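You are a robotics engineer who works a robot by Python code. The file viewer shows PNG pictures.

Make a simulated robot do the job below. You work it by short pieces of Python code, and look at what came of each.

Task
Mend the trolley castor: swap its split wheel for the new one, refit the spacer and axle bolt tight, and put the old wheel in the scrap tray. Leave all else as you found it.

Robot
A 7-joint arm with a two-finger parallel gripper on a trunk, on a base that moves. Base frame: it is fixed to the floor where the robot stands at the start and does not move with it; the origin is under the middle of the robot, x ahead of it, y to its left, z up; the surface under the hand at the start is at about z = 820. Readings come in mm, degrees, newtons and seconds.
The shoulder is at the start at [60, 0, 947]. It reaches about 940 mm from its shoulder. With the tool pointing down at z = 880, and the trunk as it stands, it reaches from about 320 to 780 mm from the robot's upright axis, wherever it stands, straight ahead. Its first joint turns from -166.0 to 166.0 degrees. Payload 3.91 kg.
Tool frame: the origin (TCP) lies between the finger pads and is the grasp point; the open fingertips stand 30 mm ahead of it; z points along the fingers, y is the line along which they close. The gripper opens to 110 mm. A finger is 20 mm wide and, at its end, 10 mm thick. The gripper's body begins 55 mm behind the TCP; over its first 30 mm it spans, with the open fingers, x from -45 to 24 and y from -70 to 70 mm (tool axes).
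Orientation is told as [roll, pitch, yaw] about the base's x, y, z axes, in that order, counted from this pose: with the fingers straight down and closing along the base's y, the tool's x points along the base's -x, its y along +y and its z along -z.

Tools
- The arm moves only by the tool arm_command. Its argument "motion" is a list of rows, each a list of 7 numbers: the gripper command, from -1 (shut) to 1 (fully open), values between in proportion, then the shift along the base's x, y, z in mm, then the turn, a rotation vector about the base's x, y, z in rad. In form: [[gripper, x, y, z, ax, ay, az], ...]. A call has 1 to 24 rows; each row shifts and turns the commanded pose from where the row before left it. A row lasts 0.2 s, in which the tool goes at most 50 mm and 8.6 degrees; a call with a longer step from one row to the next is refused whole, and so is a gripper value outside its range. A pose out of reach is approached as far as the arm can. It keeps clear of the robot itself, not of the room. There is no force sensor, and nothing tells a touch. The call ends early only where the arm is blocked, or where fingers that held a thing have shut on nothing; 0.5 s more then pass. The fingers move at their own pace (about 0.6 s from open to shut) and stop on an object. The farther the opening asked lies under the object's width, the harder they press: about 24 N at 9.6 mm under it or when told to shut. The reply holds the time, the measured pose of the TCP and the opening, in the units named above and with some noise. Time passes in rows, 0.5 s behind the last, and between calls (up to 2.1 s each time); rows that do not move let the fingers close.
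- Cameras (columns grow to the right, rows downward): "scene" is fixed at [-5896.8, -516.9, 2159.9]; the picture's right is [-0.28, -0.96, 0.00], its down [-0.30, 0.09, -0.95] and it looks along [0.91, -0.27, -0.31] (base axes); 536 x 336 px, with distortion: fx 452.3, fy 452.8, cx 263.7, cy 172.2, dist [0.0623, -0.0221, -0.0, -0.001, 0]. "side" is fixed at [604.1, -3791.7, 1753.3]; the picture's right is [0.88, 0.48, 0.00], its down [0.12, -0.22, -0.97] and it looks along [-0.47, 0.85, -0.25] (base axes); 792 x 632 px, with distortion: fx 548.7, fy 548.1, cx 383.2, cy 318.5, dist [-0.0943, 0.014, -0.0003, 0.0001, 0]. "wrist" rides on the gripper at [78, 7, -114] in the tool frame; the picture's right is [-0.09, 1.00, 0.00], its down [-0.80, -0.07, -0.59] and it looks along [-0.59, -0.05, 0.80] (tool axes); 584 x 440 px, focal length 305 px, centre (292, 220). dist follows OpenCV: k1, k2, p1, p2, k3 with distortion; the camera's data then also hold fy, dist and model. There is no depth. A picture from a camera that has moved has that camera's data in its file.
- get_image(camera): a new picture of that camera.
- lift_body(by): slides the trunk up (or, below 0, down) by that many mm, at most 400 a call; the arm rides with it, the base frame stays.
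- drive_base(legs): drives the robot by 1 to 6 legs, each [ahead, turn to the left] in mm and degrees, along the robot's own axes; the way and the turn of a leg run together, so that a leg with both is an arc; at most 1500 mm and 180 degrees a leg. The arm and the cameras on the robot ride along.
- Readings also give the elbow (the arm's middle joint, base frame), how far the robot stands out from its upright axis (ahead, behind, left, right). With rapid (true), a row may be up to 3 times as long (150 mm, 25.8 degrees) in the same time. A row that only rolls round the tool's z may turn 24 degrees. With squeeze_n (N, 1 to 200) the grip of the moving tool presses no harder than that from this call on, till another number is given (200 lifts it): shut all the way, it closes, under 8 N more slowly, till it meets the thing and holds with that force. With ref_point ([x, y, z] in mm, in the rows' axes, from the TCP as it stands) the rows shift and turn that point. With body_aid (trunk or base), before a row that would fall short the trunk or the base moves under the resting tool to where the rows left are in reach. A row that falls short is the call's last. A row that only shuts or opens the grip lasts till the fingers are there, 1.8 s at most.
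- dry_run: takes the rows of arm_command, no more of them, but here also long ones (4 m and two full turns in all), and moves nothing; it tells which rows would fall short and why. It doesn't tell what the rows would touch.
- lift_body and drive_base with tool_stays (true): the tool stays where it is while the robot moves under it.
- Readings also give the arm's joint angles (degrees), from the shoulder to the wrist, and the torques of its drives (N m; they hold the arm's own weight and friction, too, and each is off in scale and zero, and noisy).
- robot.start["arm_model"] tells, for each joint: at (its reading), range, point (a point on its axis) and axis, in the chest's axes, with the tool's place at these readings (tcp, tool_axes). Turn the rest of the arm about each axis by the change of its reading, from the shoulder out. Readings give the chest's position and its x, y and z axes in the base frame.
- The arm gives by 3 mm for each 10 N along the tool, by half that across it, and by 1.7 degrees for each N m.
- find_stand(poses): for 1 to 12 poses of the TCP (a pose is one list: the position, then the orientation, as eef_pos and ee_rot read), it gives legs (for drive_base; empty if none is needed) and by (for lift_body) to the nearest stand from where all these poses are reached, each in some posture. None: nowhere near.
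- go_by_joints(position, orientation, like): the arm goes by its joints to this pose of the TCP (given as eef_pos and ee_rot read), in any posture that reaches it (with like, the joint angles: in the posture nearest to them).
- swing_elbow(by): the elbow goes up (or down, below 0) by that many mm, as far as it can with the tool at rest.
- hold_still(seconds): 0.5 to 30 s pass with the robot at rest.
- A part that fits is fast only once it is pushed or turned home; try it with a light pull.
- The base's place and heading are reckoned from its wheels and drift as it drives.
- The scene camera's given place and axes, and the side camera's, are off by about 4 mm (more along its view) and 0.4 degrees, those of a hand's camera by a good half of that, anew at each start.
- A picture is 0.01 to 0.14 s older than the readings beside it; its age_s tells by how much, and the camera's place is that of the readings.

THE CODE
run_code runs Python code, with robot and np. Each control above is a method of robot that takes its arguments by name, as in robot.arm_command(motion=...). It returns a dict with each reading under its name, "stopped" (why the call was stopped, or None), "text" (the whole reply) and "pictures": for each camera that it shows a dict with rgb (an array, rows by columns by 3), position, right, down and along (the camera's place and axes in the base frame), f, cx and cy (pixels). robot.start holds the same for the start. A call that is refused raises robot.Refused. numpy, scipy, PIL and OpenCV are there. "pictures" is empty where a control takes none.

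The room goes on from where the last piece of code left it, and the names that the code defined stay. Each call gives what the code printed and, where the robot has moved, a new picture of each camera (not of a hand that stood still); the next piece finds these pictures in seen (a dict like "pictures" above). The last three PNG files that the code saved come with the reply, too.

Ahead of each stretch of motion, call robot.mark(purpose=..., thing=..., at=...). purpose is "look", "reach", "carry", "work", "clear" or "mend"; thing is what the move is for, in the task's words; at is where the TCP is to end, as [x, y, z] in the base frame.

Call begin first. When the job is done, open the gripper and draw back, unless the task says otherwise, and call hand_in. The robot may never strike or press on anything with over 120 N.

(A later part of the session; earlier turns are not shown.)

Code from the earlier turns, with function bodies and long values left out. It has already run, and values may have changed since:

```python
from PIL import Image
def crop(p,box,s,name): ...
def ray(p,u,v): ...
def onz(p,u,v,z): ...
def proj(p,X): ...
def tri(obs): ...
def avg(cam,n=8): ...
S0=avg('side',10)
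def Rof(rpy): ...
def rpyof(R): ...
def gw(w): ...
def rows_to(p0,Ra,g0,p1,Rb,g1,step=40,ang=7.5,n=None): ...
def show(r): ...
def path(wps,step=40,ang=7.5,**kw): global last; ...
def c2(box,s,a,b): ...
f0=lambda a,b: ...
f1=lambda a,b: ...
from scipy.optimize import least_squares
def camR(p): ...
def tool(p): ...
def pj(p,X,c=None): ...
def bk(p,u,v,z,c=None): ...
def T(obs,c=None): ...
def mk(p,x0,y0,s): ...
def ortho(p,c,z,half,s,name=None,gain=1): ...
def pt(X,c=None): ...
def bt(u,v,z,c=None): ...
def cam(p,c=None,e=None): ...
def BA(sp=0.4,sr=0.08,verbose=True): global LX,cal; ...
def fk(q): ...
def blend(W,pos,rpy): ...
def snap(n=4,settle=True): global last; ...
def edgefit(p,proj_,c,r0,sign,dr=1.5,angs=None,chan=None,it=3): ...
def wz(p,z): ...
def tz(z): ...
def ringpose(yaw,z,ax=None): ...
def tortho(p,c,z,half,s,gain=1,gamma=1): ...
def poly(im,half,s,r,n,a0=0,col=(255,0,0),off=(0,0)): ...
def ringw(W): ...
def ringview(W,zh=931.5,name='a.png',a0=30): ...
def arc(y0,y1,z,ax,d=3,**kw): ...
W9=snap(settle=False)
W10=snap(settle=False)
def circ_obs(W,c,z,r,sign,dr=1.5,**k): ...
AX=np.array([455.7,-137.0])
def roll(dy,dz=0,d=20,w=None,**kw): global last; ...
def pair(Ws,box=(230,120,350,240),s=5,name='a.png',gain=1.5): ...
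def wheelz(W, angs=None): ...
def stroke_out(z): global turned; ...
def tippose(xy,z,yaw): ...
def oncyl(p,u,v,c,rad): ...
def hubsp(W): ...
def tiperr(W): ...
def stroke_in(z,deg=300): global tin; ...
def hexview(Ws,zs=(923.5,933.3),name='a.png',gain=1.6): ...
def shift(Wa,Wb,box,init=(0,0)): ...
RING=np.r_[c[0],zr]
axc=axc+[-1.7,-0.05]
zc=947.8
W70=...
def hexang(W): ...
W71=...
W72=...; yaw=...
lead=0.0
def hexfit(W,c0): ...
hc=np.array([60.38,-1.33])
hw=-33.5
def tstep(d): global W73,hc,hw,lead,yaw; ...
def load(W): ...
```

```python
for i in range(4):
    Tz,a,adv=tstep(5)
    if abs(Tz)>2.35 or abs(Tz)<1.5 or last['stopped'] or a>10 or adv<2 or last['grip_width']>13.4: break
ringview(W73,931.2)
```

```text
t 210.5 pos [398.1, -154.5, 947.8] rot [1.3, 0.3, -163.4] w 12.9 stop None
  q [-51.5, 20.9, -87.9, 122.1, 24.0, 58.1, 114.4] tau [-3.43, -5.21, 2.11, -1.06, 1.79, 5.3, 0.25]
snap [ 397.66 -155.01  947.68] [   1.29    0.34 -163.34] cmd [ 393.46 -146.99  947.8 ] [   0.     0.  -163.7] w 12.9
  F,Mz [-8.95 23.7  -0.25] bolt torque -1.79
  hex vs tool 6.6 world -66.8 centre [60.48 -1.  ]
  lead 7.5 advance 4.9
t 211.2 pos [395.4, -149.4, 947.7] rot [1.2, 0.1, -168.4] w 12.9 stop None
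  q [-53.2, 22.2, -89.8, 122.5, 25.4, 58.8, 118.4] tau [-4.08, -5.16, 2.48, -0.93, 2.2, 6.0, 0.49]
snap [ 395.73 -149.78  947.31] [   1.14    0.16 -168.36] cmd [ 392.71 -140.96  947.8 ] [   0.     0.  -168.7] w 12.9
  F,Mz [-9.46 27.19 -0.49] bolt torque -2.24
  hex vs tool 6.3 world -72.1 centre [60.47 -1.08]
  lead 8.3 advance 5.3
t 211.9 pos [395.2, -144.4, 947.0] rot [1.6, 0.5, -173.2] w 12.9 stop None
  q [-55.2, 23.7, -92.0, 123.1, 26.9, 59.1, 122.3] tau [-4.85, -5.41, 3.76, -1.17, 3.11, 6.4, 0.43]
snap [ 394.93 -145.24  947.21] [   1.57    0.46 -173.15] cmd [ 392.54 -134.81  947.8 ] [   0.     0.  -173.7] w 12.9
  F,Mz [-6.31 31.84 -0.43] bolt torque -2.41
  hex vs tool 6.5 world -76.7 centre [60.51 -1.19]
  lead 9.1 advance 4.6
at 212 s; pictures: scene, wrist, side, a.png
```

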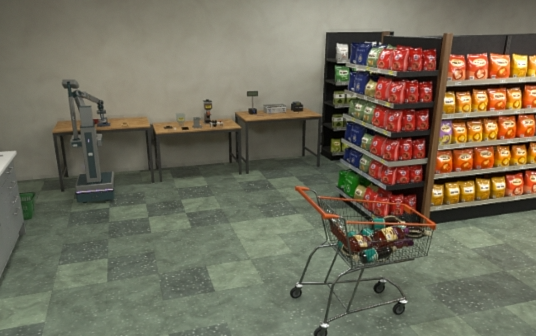

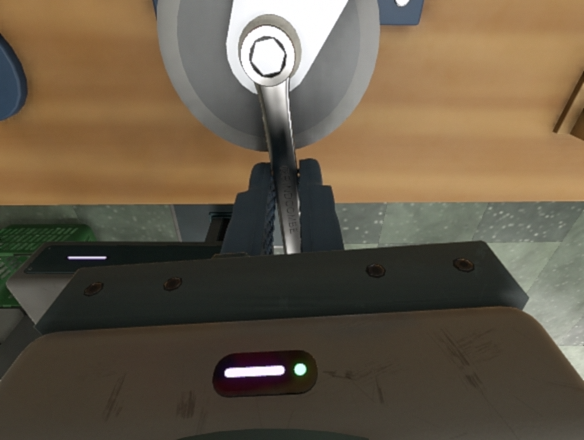

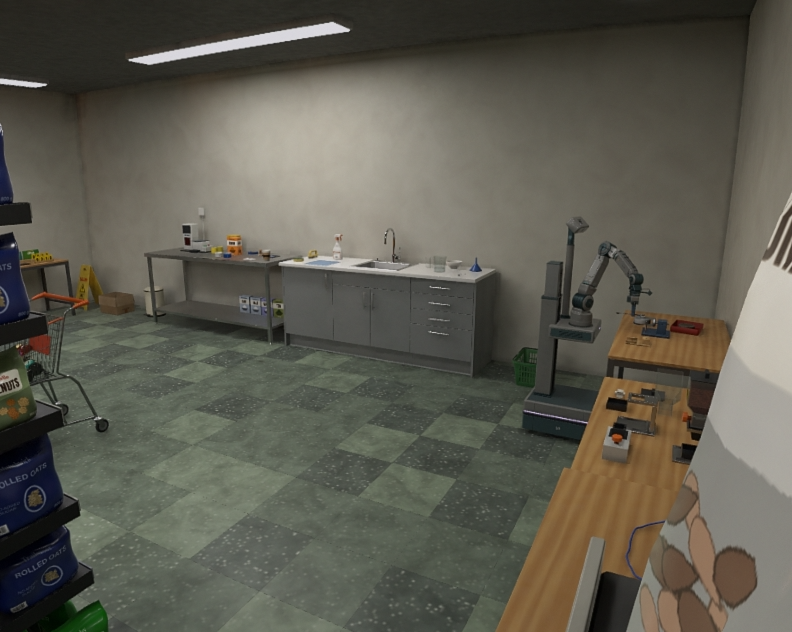

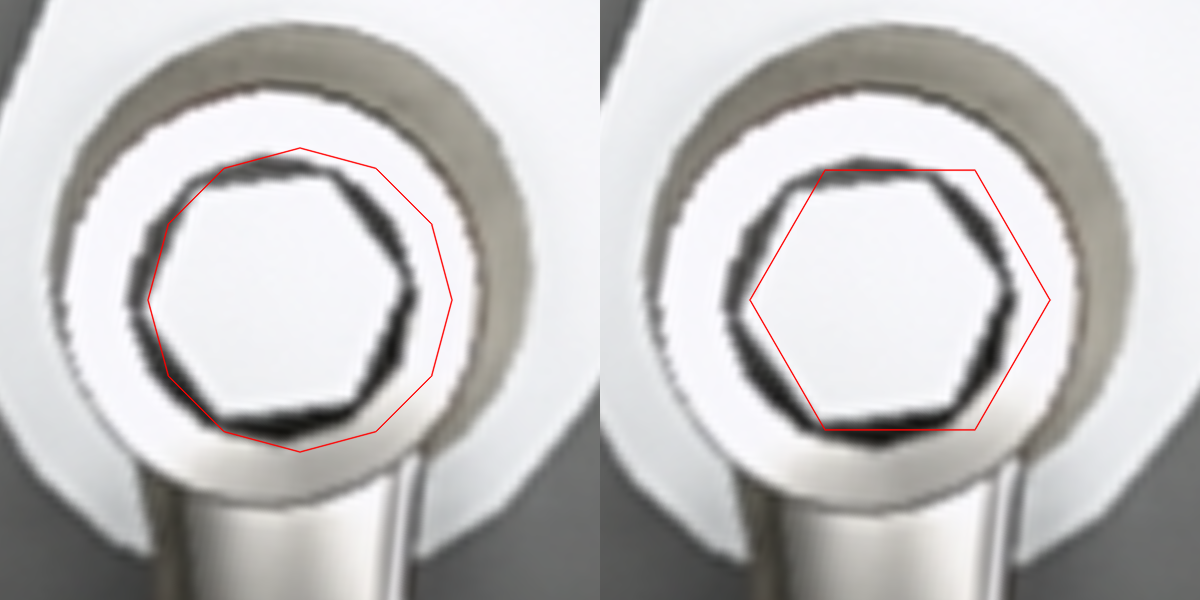

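```python
axr=np.array([454.2,-137.5])
w=ringpose(-168.2,948.6,axr)
robot.mark(purpose='clear',thing='spanner off the axle bolt',at=[float(w['p'][0]),float(w['p'][1]),962.0])
r=path([dict(**w,n=5)])
W74=snap(settle=False); load(W74); hexang(W74); ringview(W74,931.2)
```

```text
t 213.4 pos [396.3, -148.6, 946.6] rot [-0.1, -0.2, -168.4] w 12.8 stop None
  q [-50.7, 22.3, -88.0, 121.8, 25.8, 60.1, 117.7] tau [0.06, -5.52, -2.47, -8.21, 0.05, -0.05, 0.04]
snap [ 396.53 -148.61  946.46] [  -0.01   -0.14 -168.32] cmd [ 394.93 -149.65  948.6 ] [   0.     0.  -168.2] w 12.8
  F,Mz [ 0.26 -0.08 -0.04] bolt torque -0.03
  hex vs tool 1.1 world -77.3 centre [60.66  0.23]
at 213 s; pictures: scene, wrist, side, a.png
```

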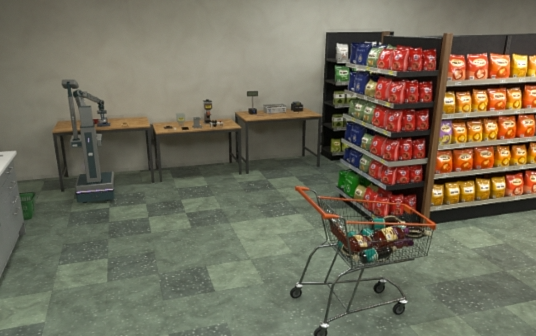

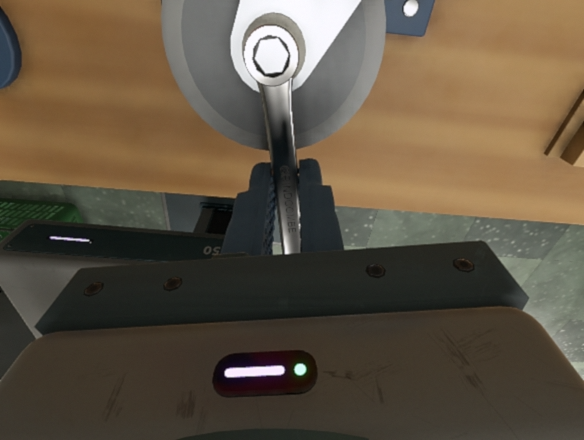

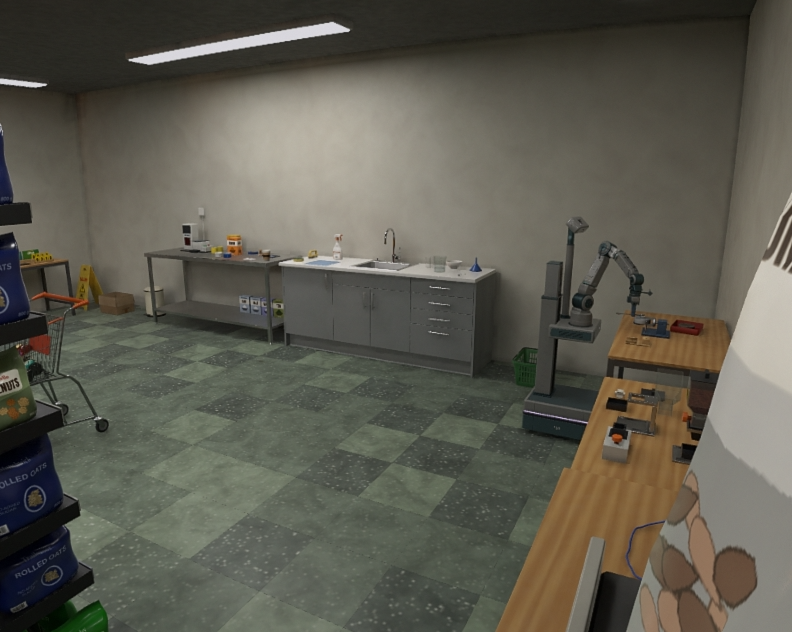

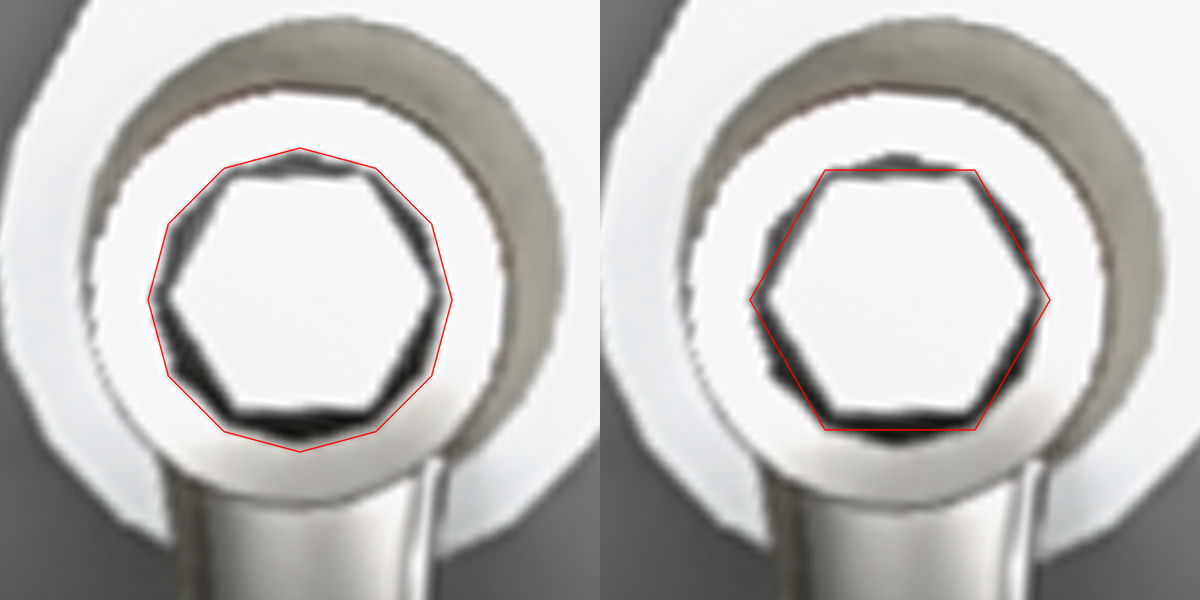

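```python
r=path([dict(**ringpose(-168.2,964,axr),step=4)])
W75=snap(settle=False); ringview(W75,931.0)
assert last['eef_pos'][2]>960 and 12<last['grip_width']<13.3
robot.mark(purpose='carry',thing='spanner back to its rest',at=[419.5,-402,864])
r=path([dict(p=[396,-175,980],rpy=[0,0,-160],step=25),dict(p=[410,-310,960],rpy=[0,0,-115]),dict(p=[418,-392,905],rpy=[0,0,-92]),dict(p=[419.3,-402.3,876],rpy=[0,0,-89.4],step=20),dict(p=[419.3,-402.3,864.3],step=6)])
W76=snap(settle=False)
```

```text
t 214.6 pos [396.0, -148.5, 961.8] rot [0.0, -0.1, -168.5] w 12.8 stop None
  q [-53.2, 21.8, -90.8, 120.4, 24.7, 62.3, 118.7] tau [-0.14, -5.56, -2.75, -9.53, -0.16, 0.15, 0.06]
snap [ 396.9  -149.49  962.05] [   0.02   -0.05 -168.42] cmd [ 394.93 -149.65  964.  ] [   0.     0.  -168.2] w 12.8
t 218.2 pos [421.7, -402.7, 863.4] rot [-0.1, 0.2, -89.6] w 12.8 stop None
  q [18.8, 39.7, -42.9, 93.8, 30.5, 58.9, 18.3] tau [0.43, -15.71, -3.15, -7.87, 0.12, 0.18, -0.03]
snap [ 420.96 -402.37  863.23] [ -0.08   0.16 -89.53] cmd [ 419.3 -402.3  864.3] [  0.    0.  -89.4] w 12.8
at 218 s; pictures: scene, wrist, side, a.png
```

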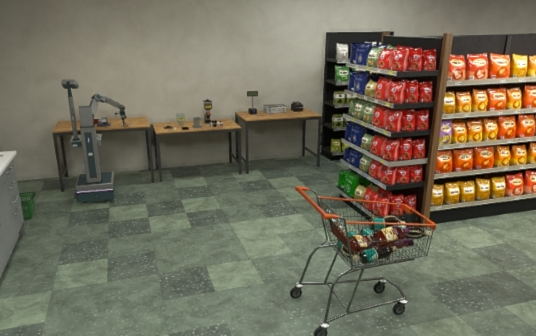

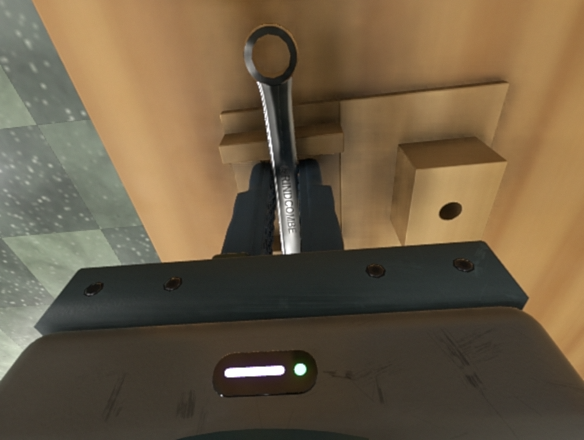

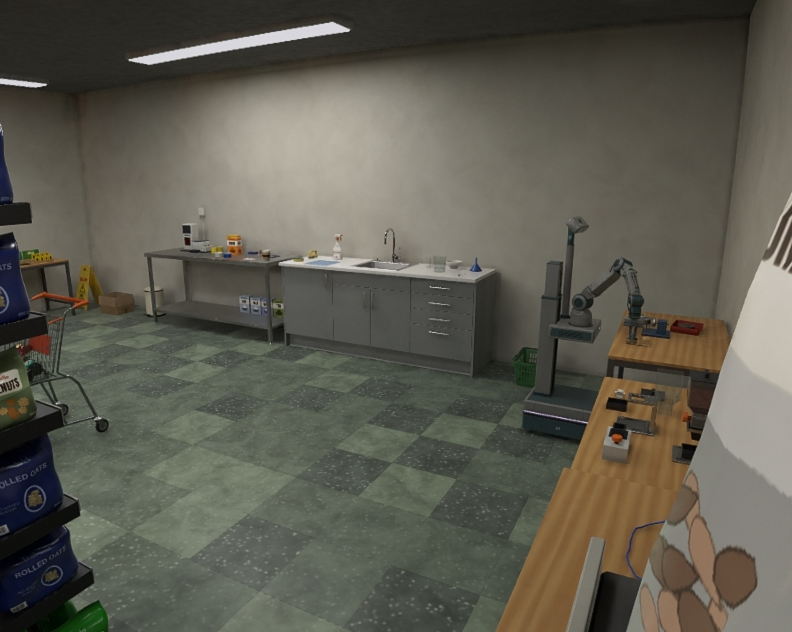

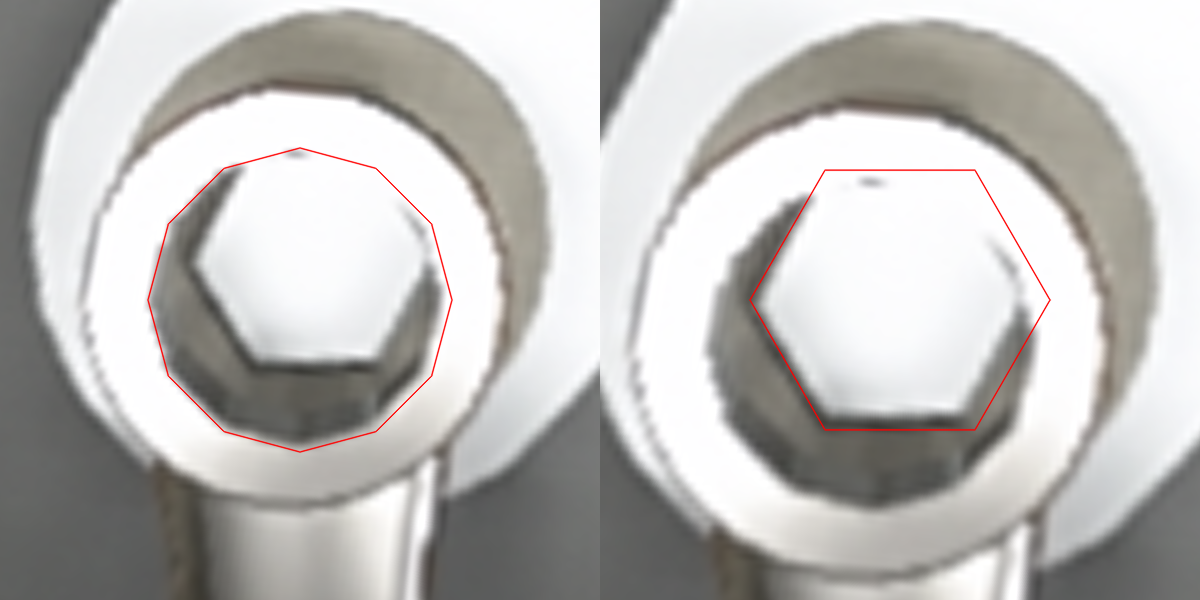

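```python
robot.mark(purpose='clear',thing='spanner',at=[440,-300,1070])
r=path([dict(w=30,n=1),dict(p=[419.3,-402.3,905],w=36,step=21),dict(p=[440,-300,1070],rpy=[0,0,-15],w=110,ang=8.3)])
W77=snap()
crop(W77,(100,0,584,280),2.7,'a.png')
S2=avg('side',6); Image.fromarray(np.vstack([np.array(Image.fromarray(S['rgb']).crop((615,300,715,355)).resize((1000,550),Image.BICUBIC)) for S in (S0,S2)])).save('b.png')
```

```text
t 221.3 pos [441.1, -298.4, 1068.7] rot [0.0, 0.0, -15.1] w 110.2 stop None
  q [12.1, 17.0, -33.6, 86.4, 9.5, 79.4, -31.1] tau [0.6, -11.49, -0.5, -10.13, -0.13, 0.07, -0.05]
snap [ 441.15 -299.07 1068.44] [ -0.     0.17 -15.15] cmd [ 440. -300. 1070.] [  0.   0. -15.] w 110.2
at 222 s; pictures: scene, wrist, side, a.png, b.png
```

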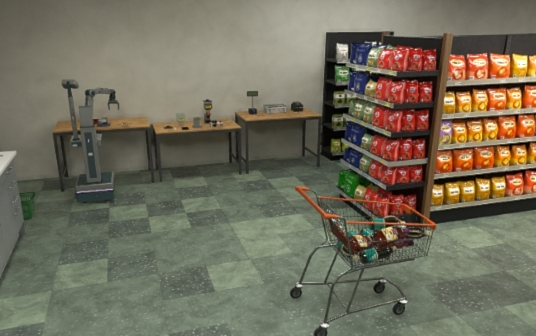

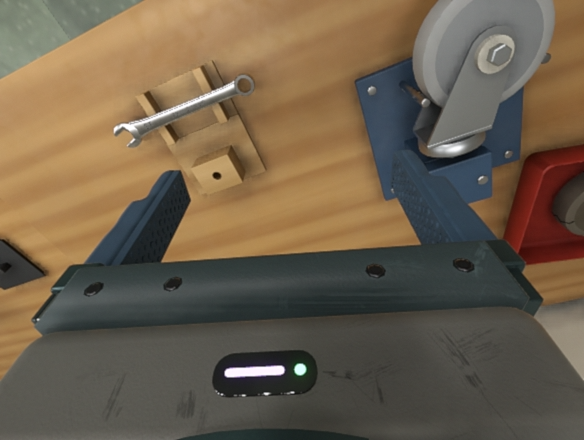

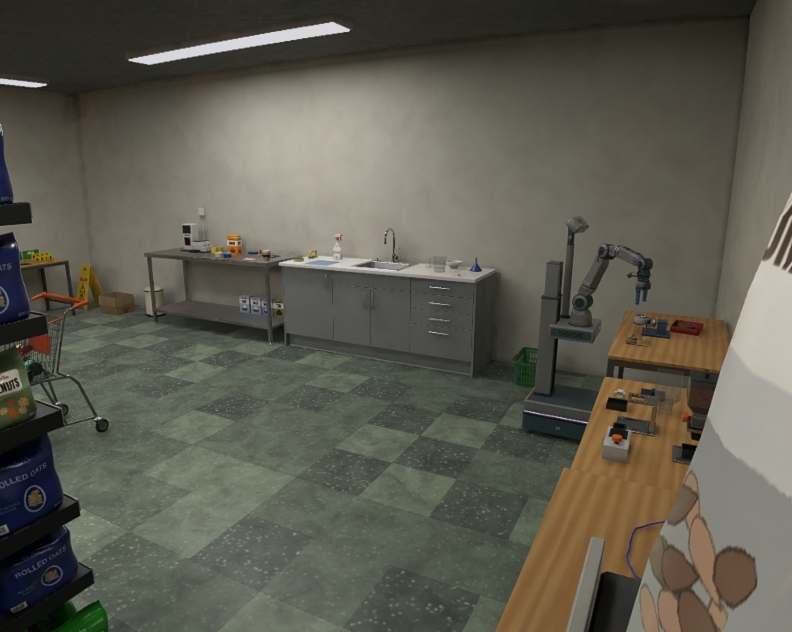

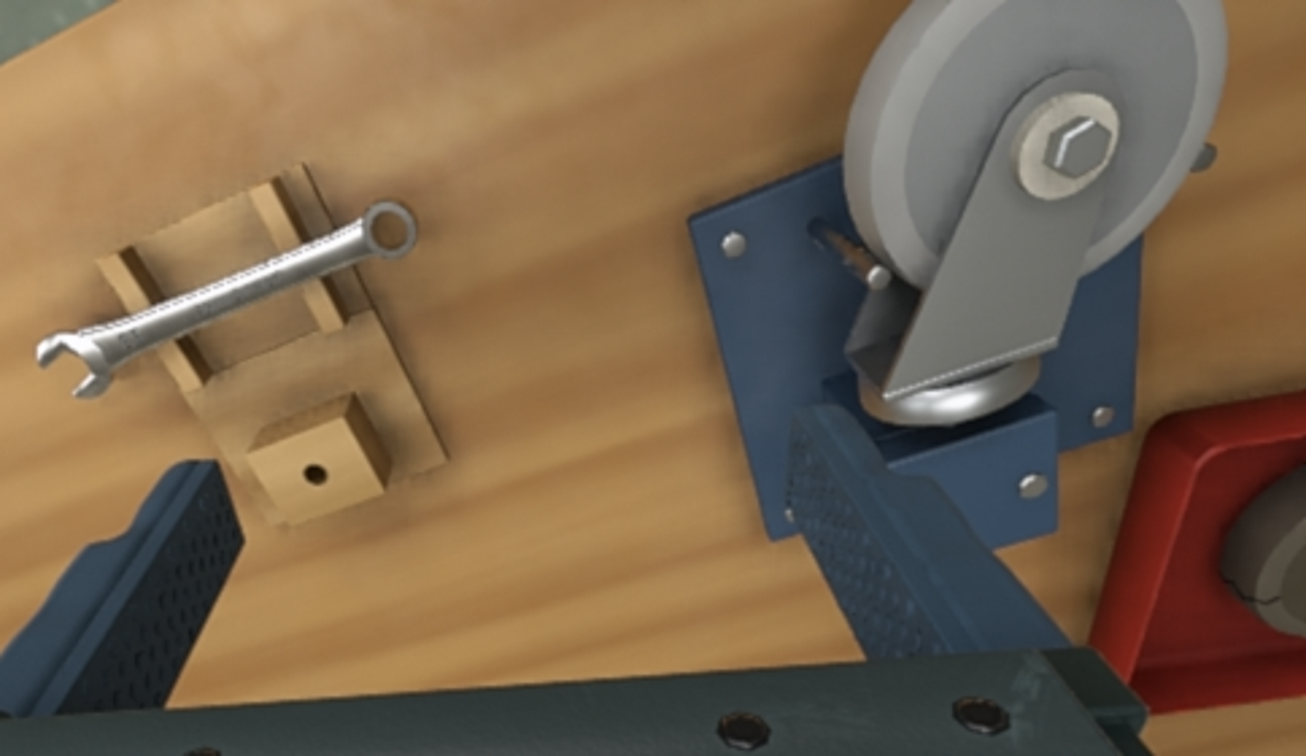

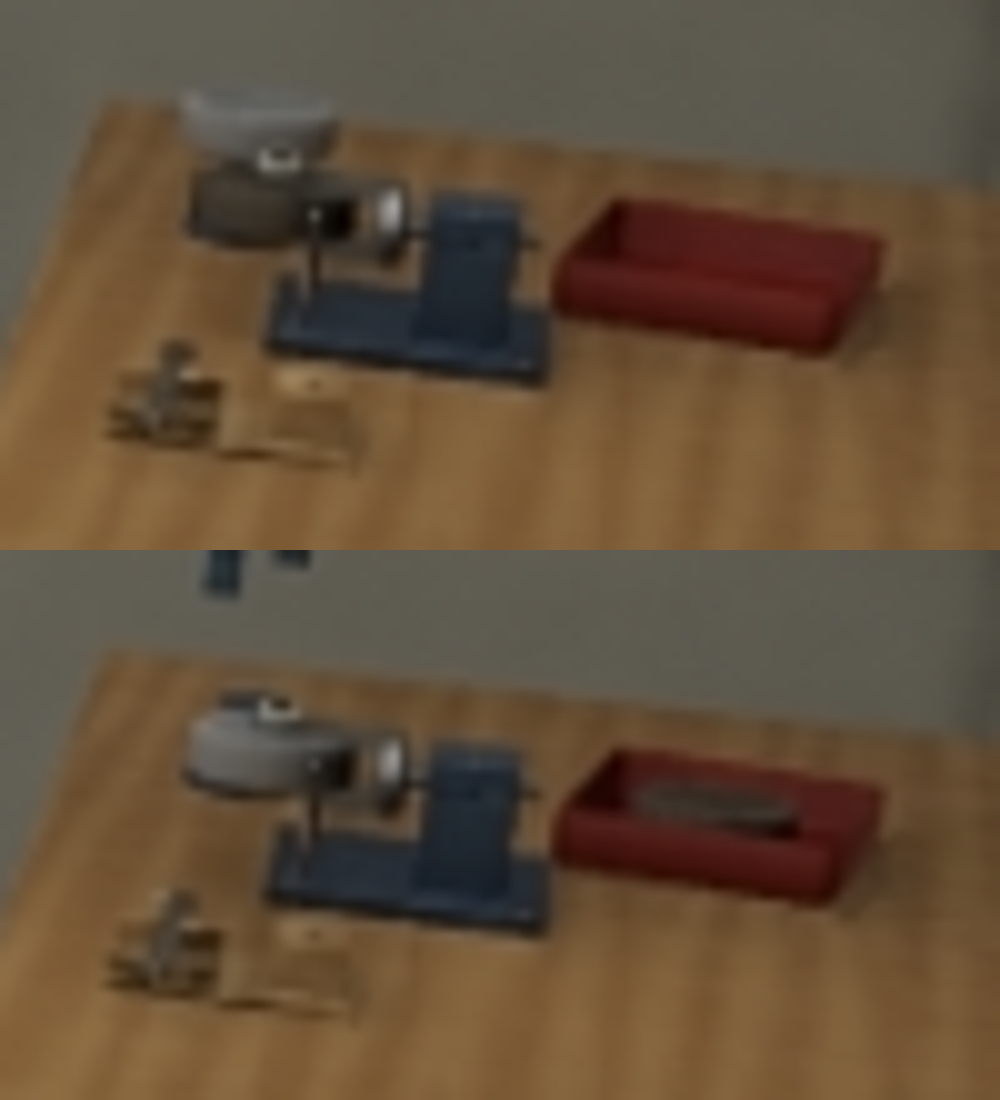

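Request:
hand_in()

```text
Handed in.
```

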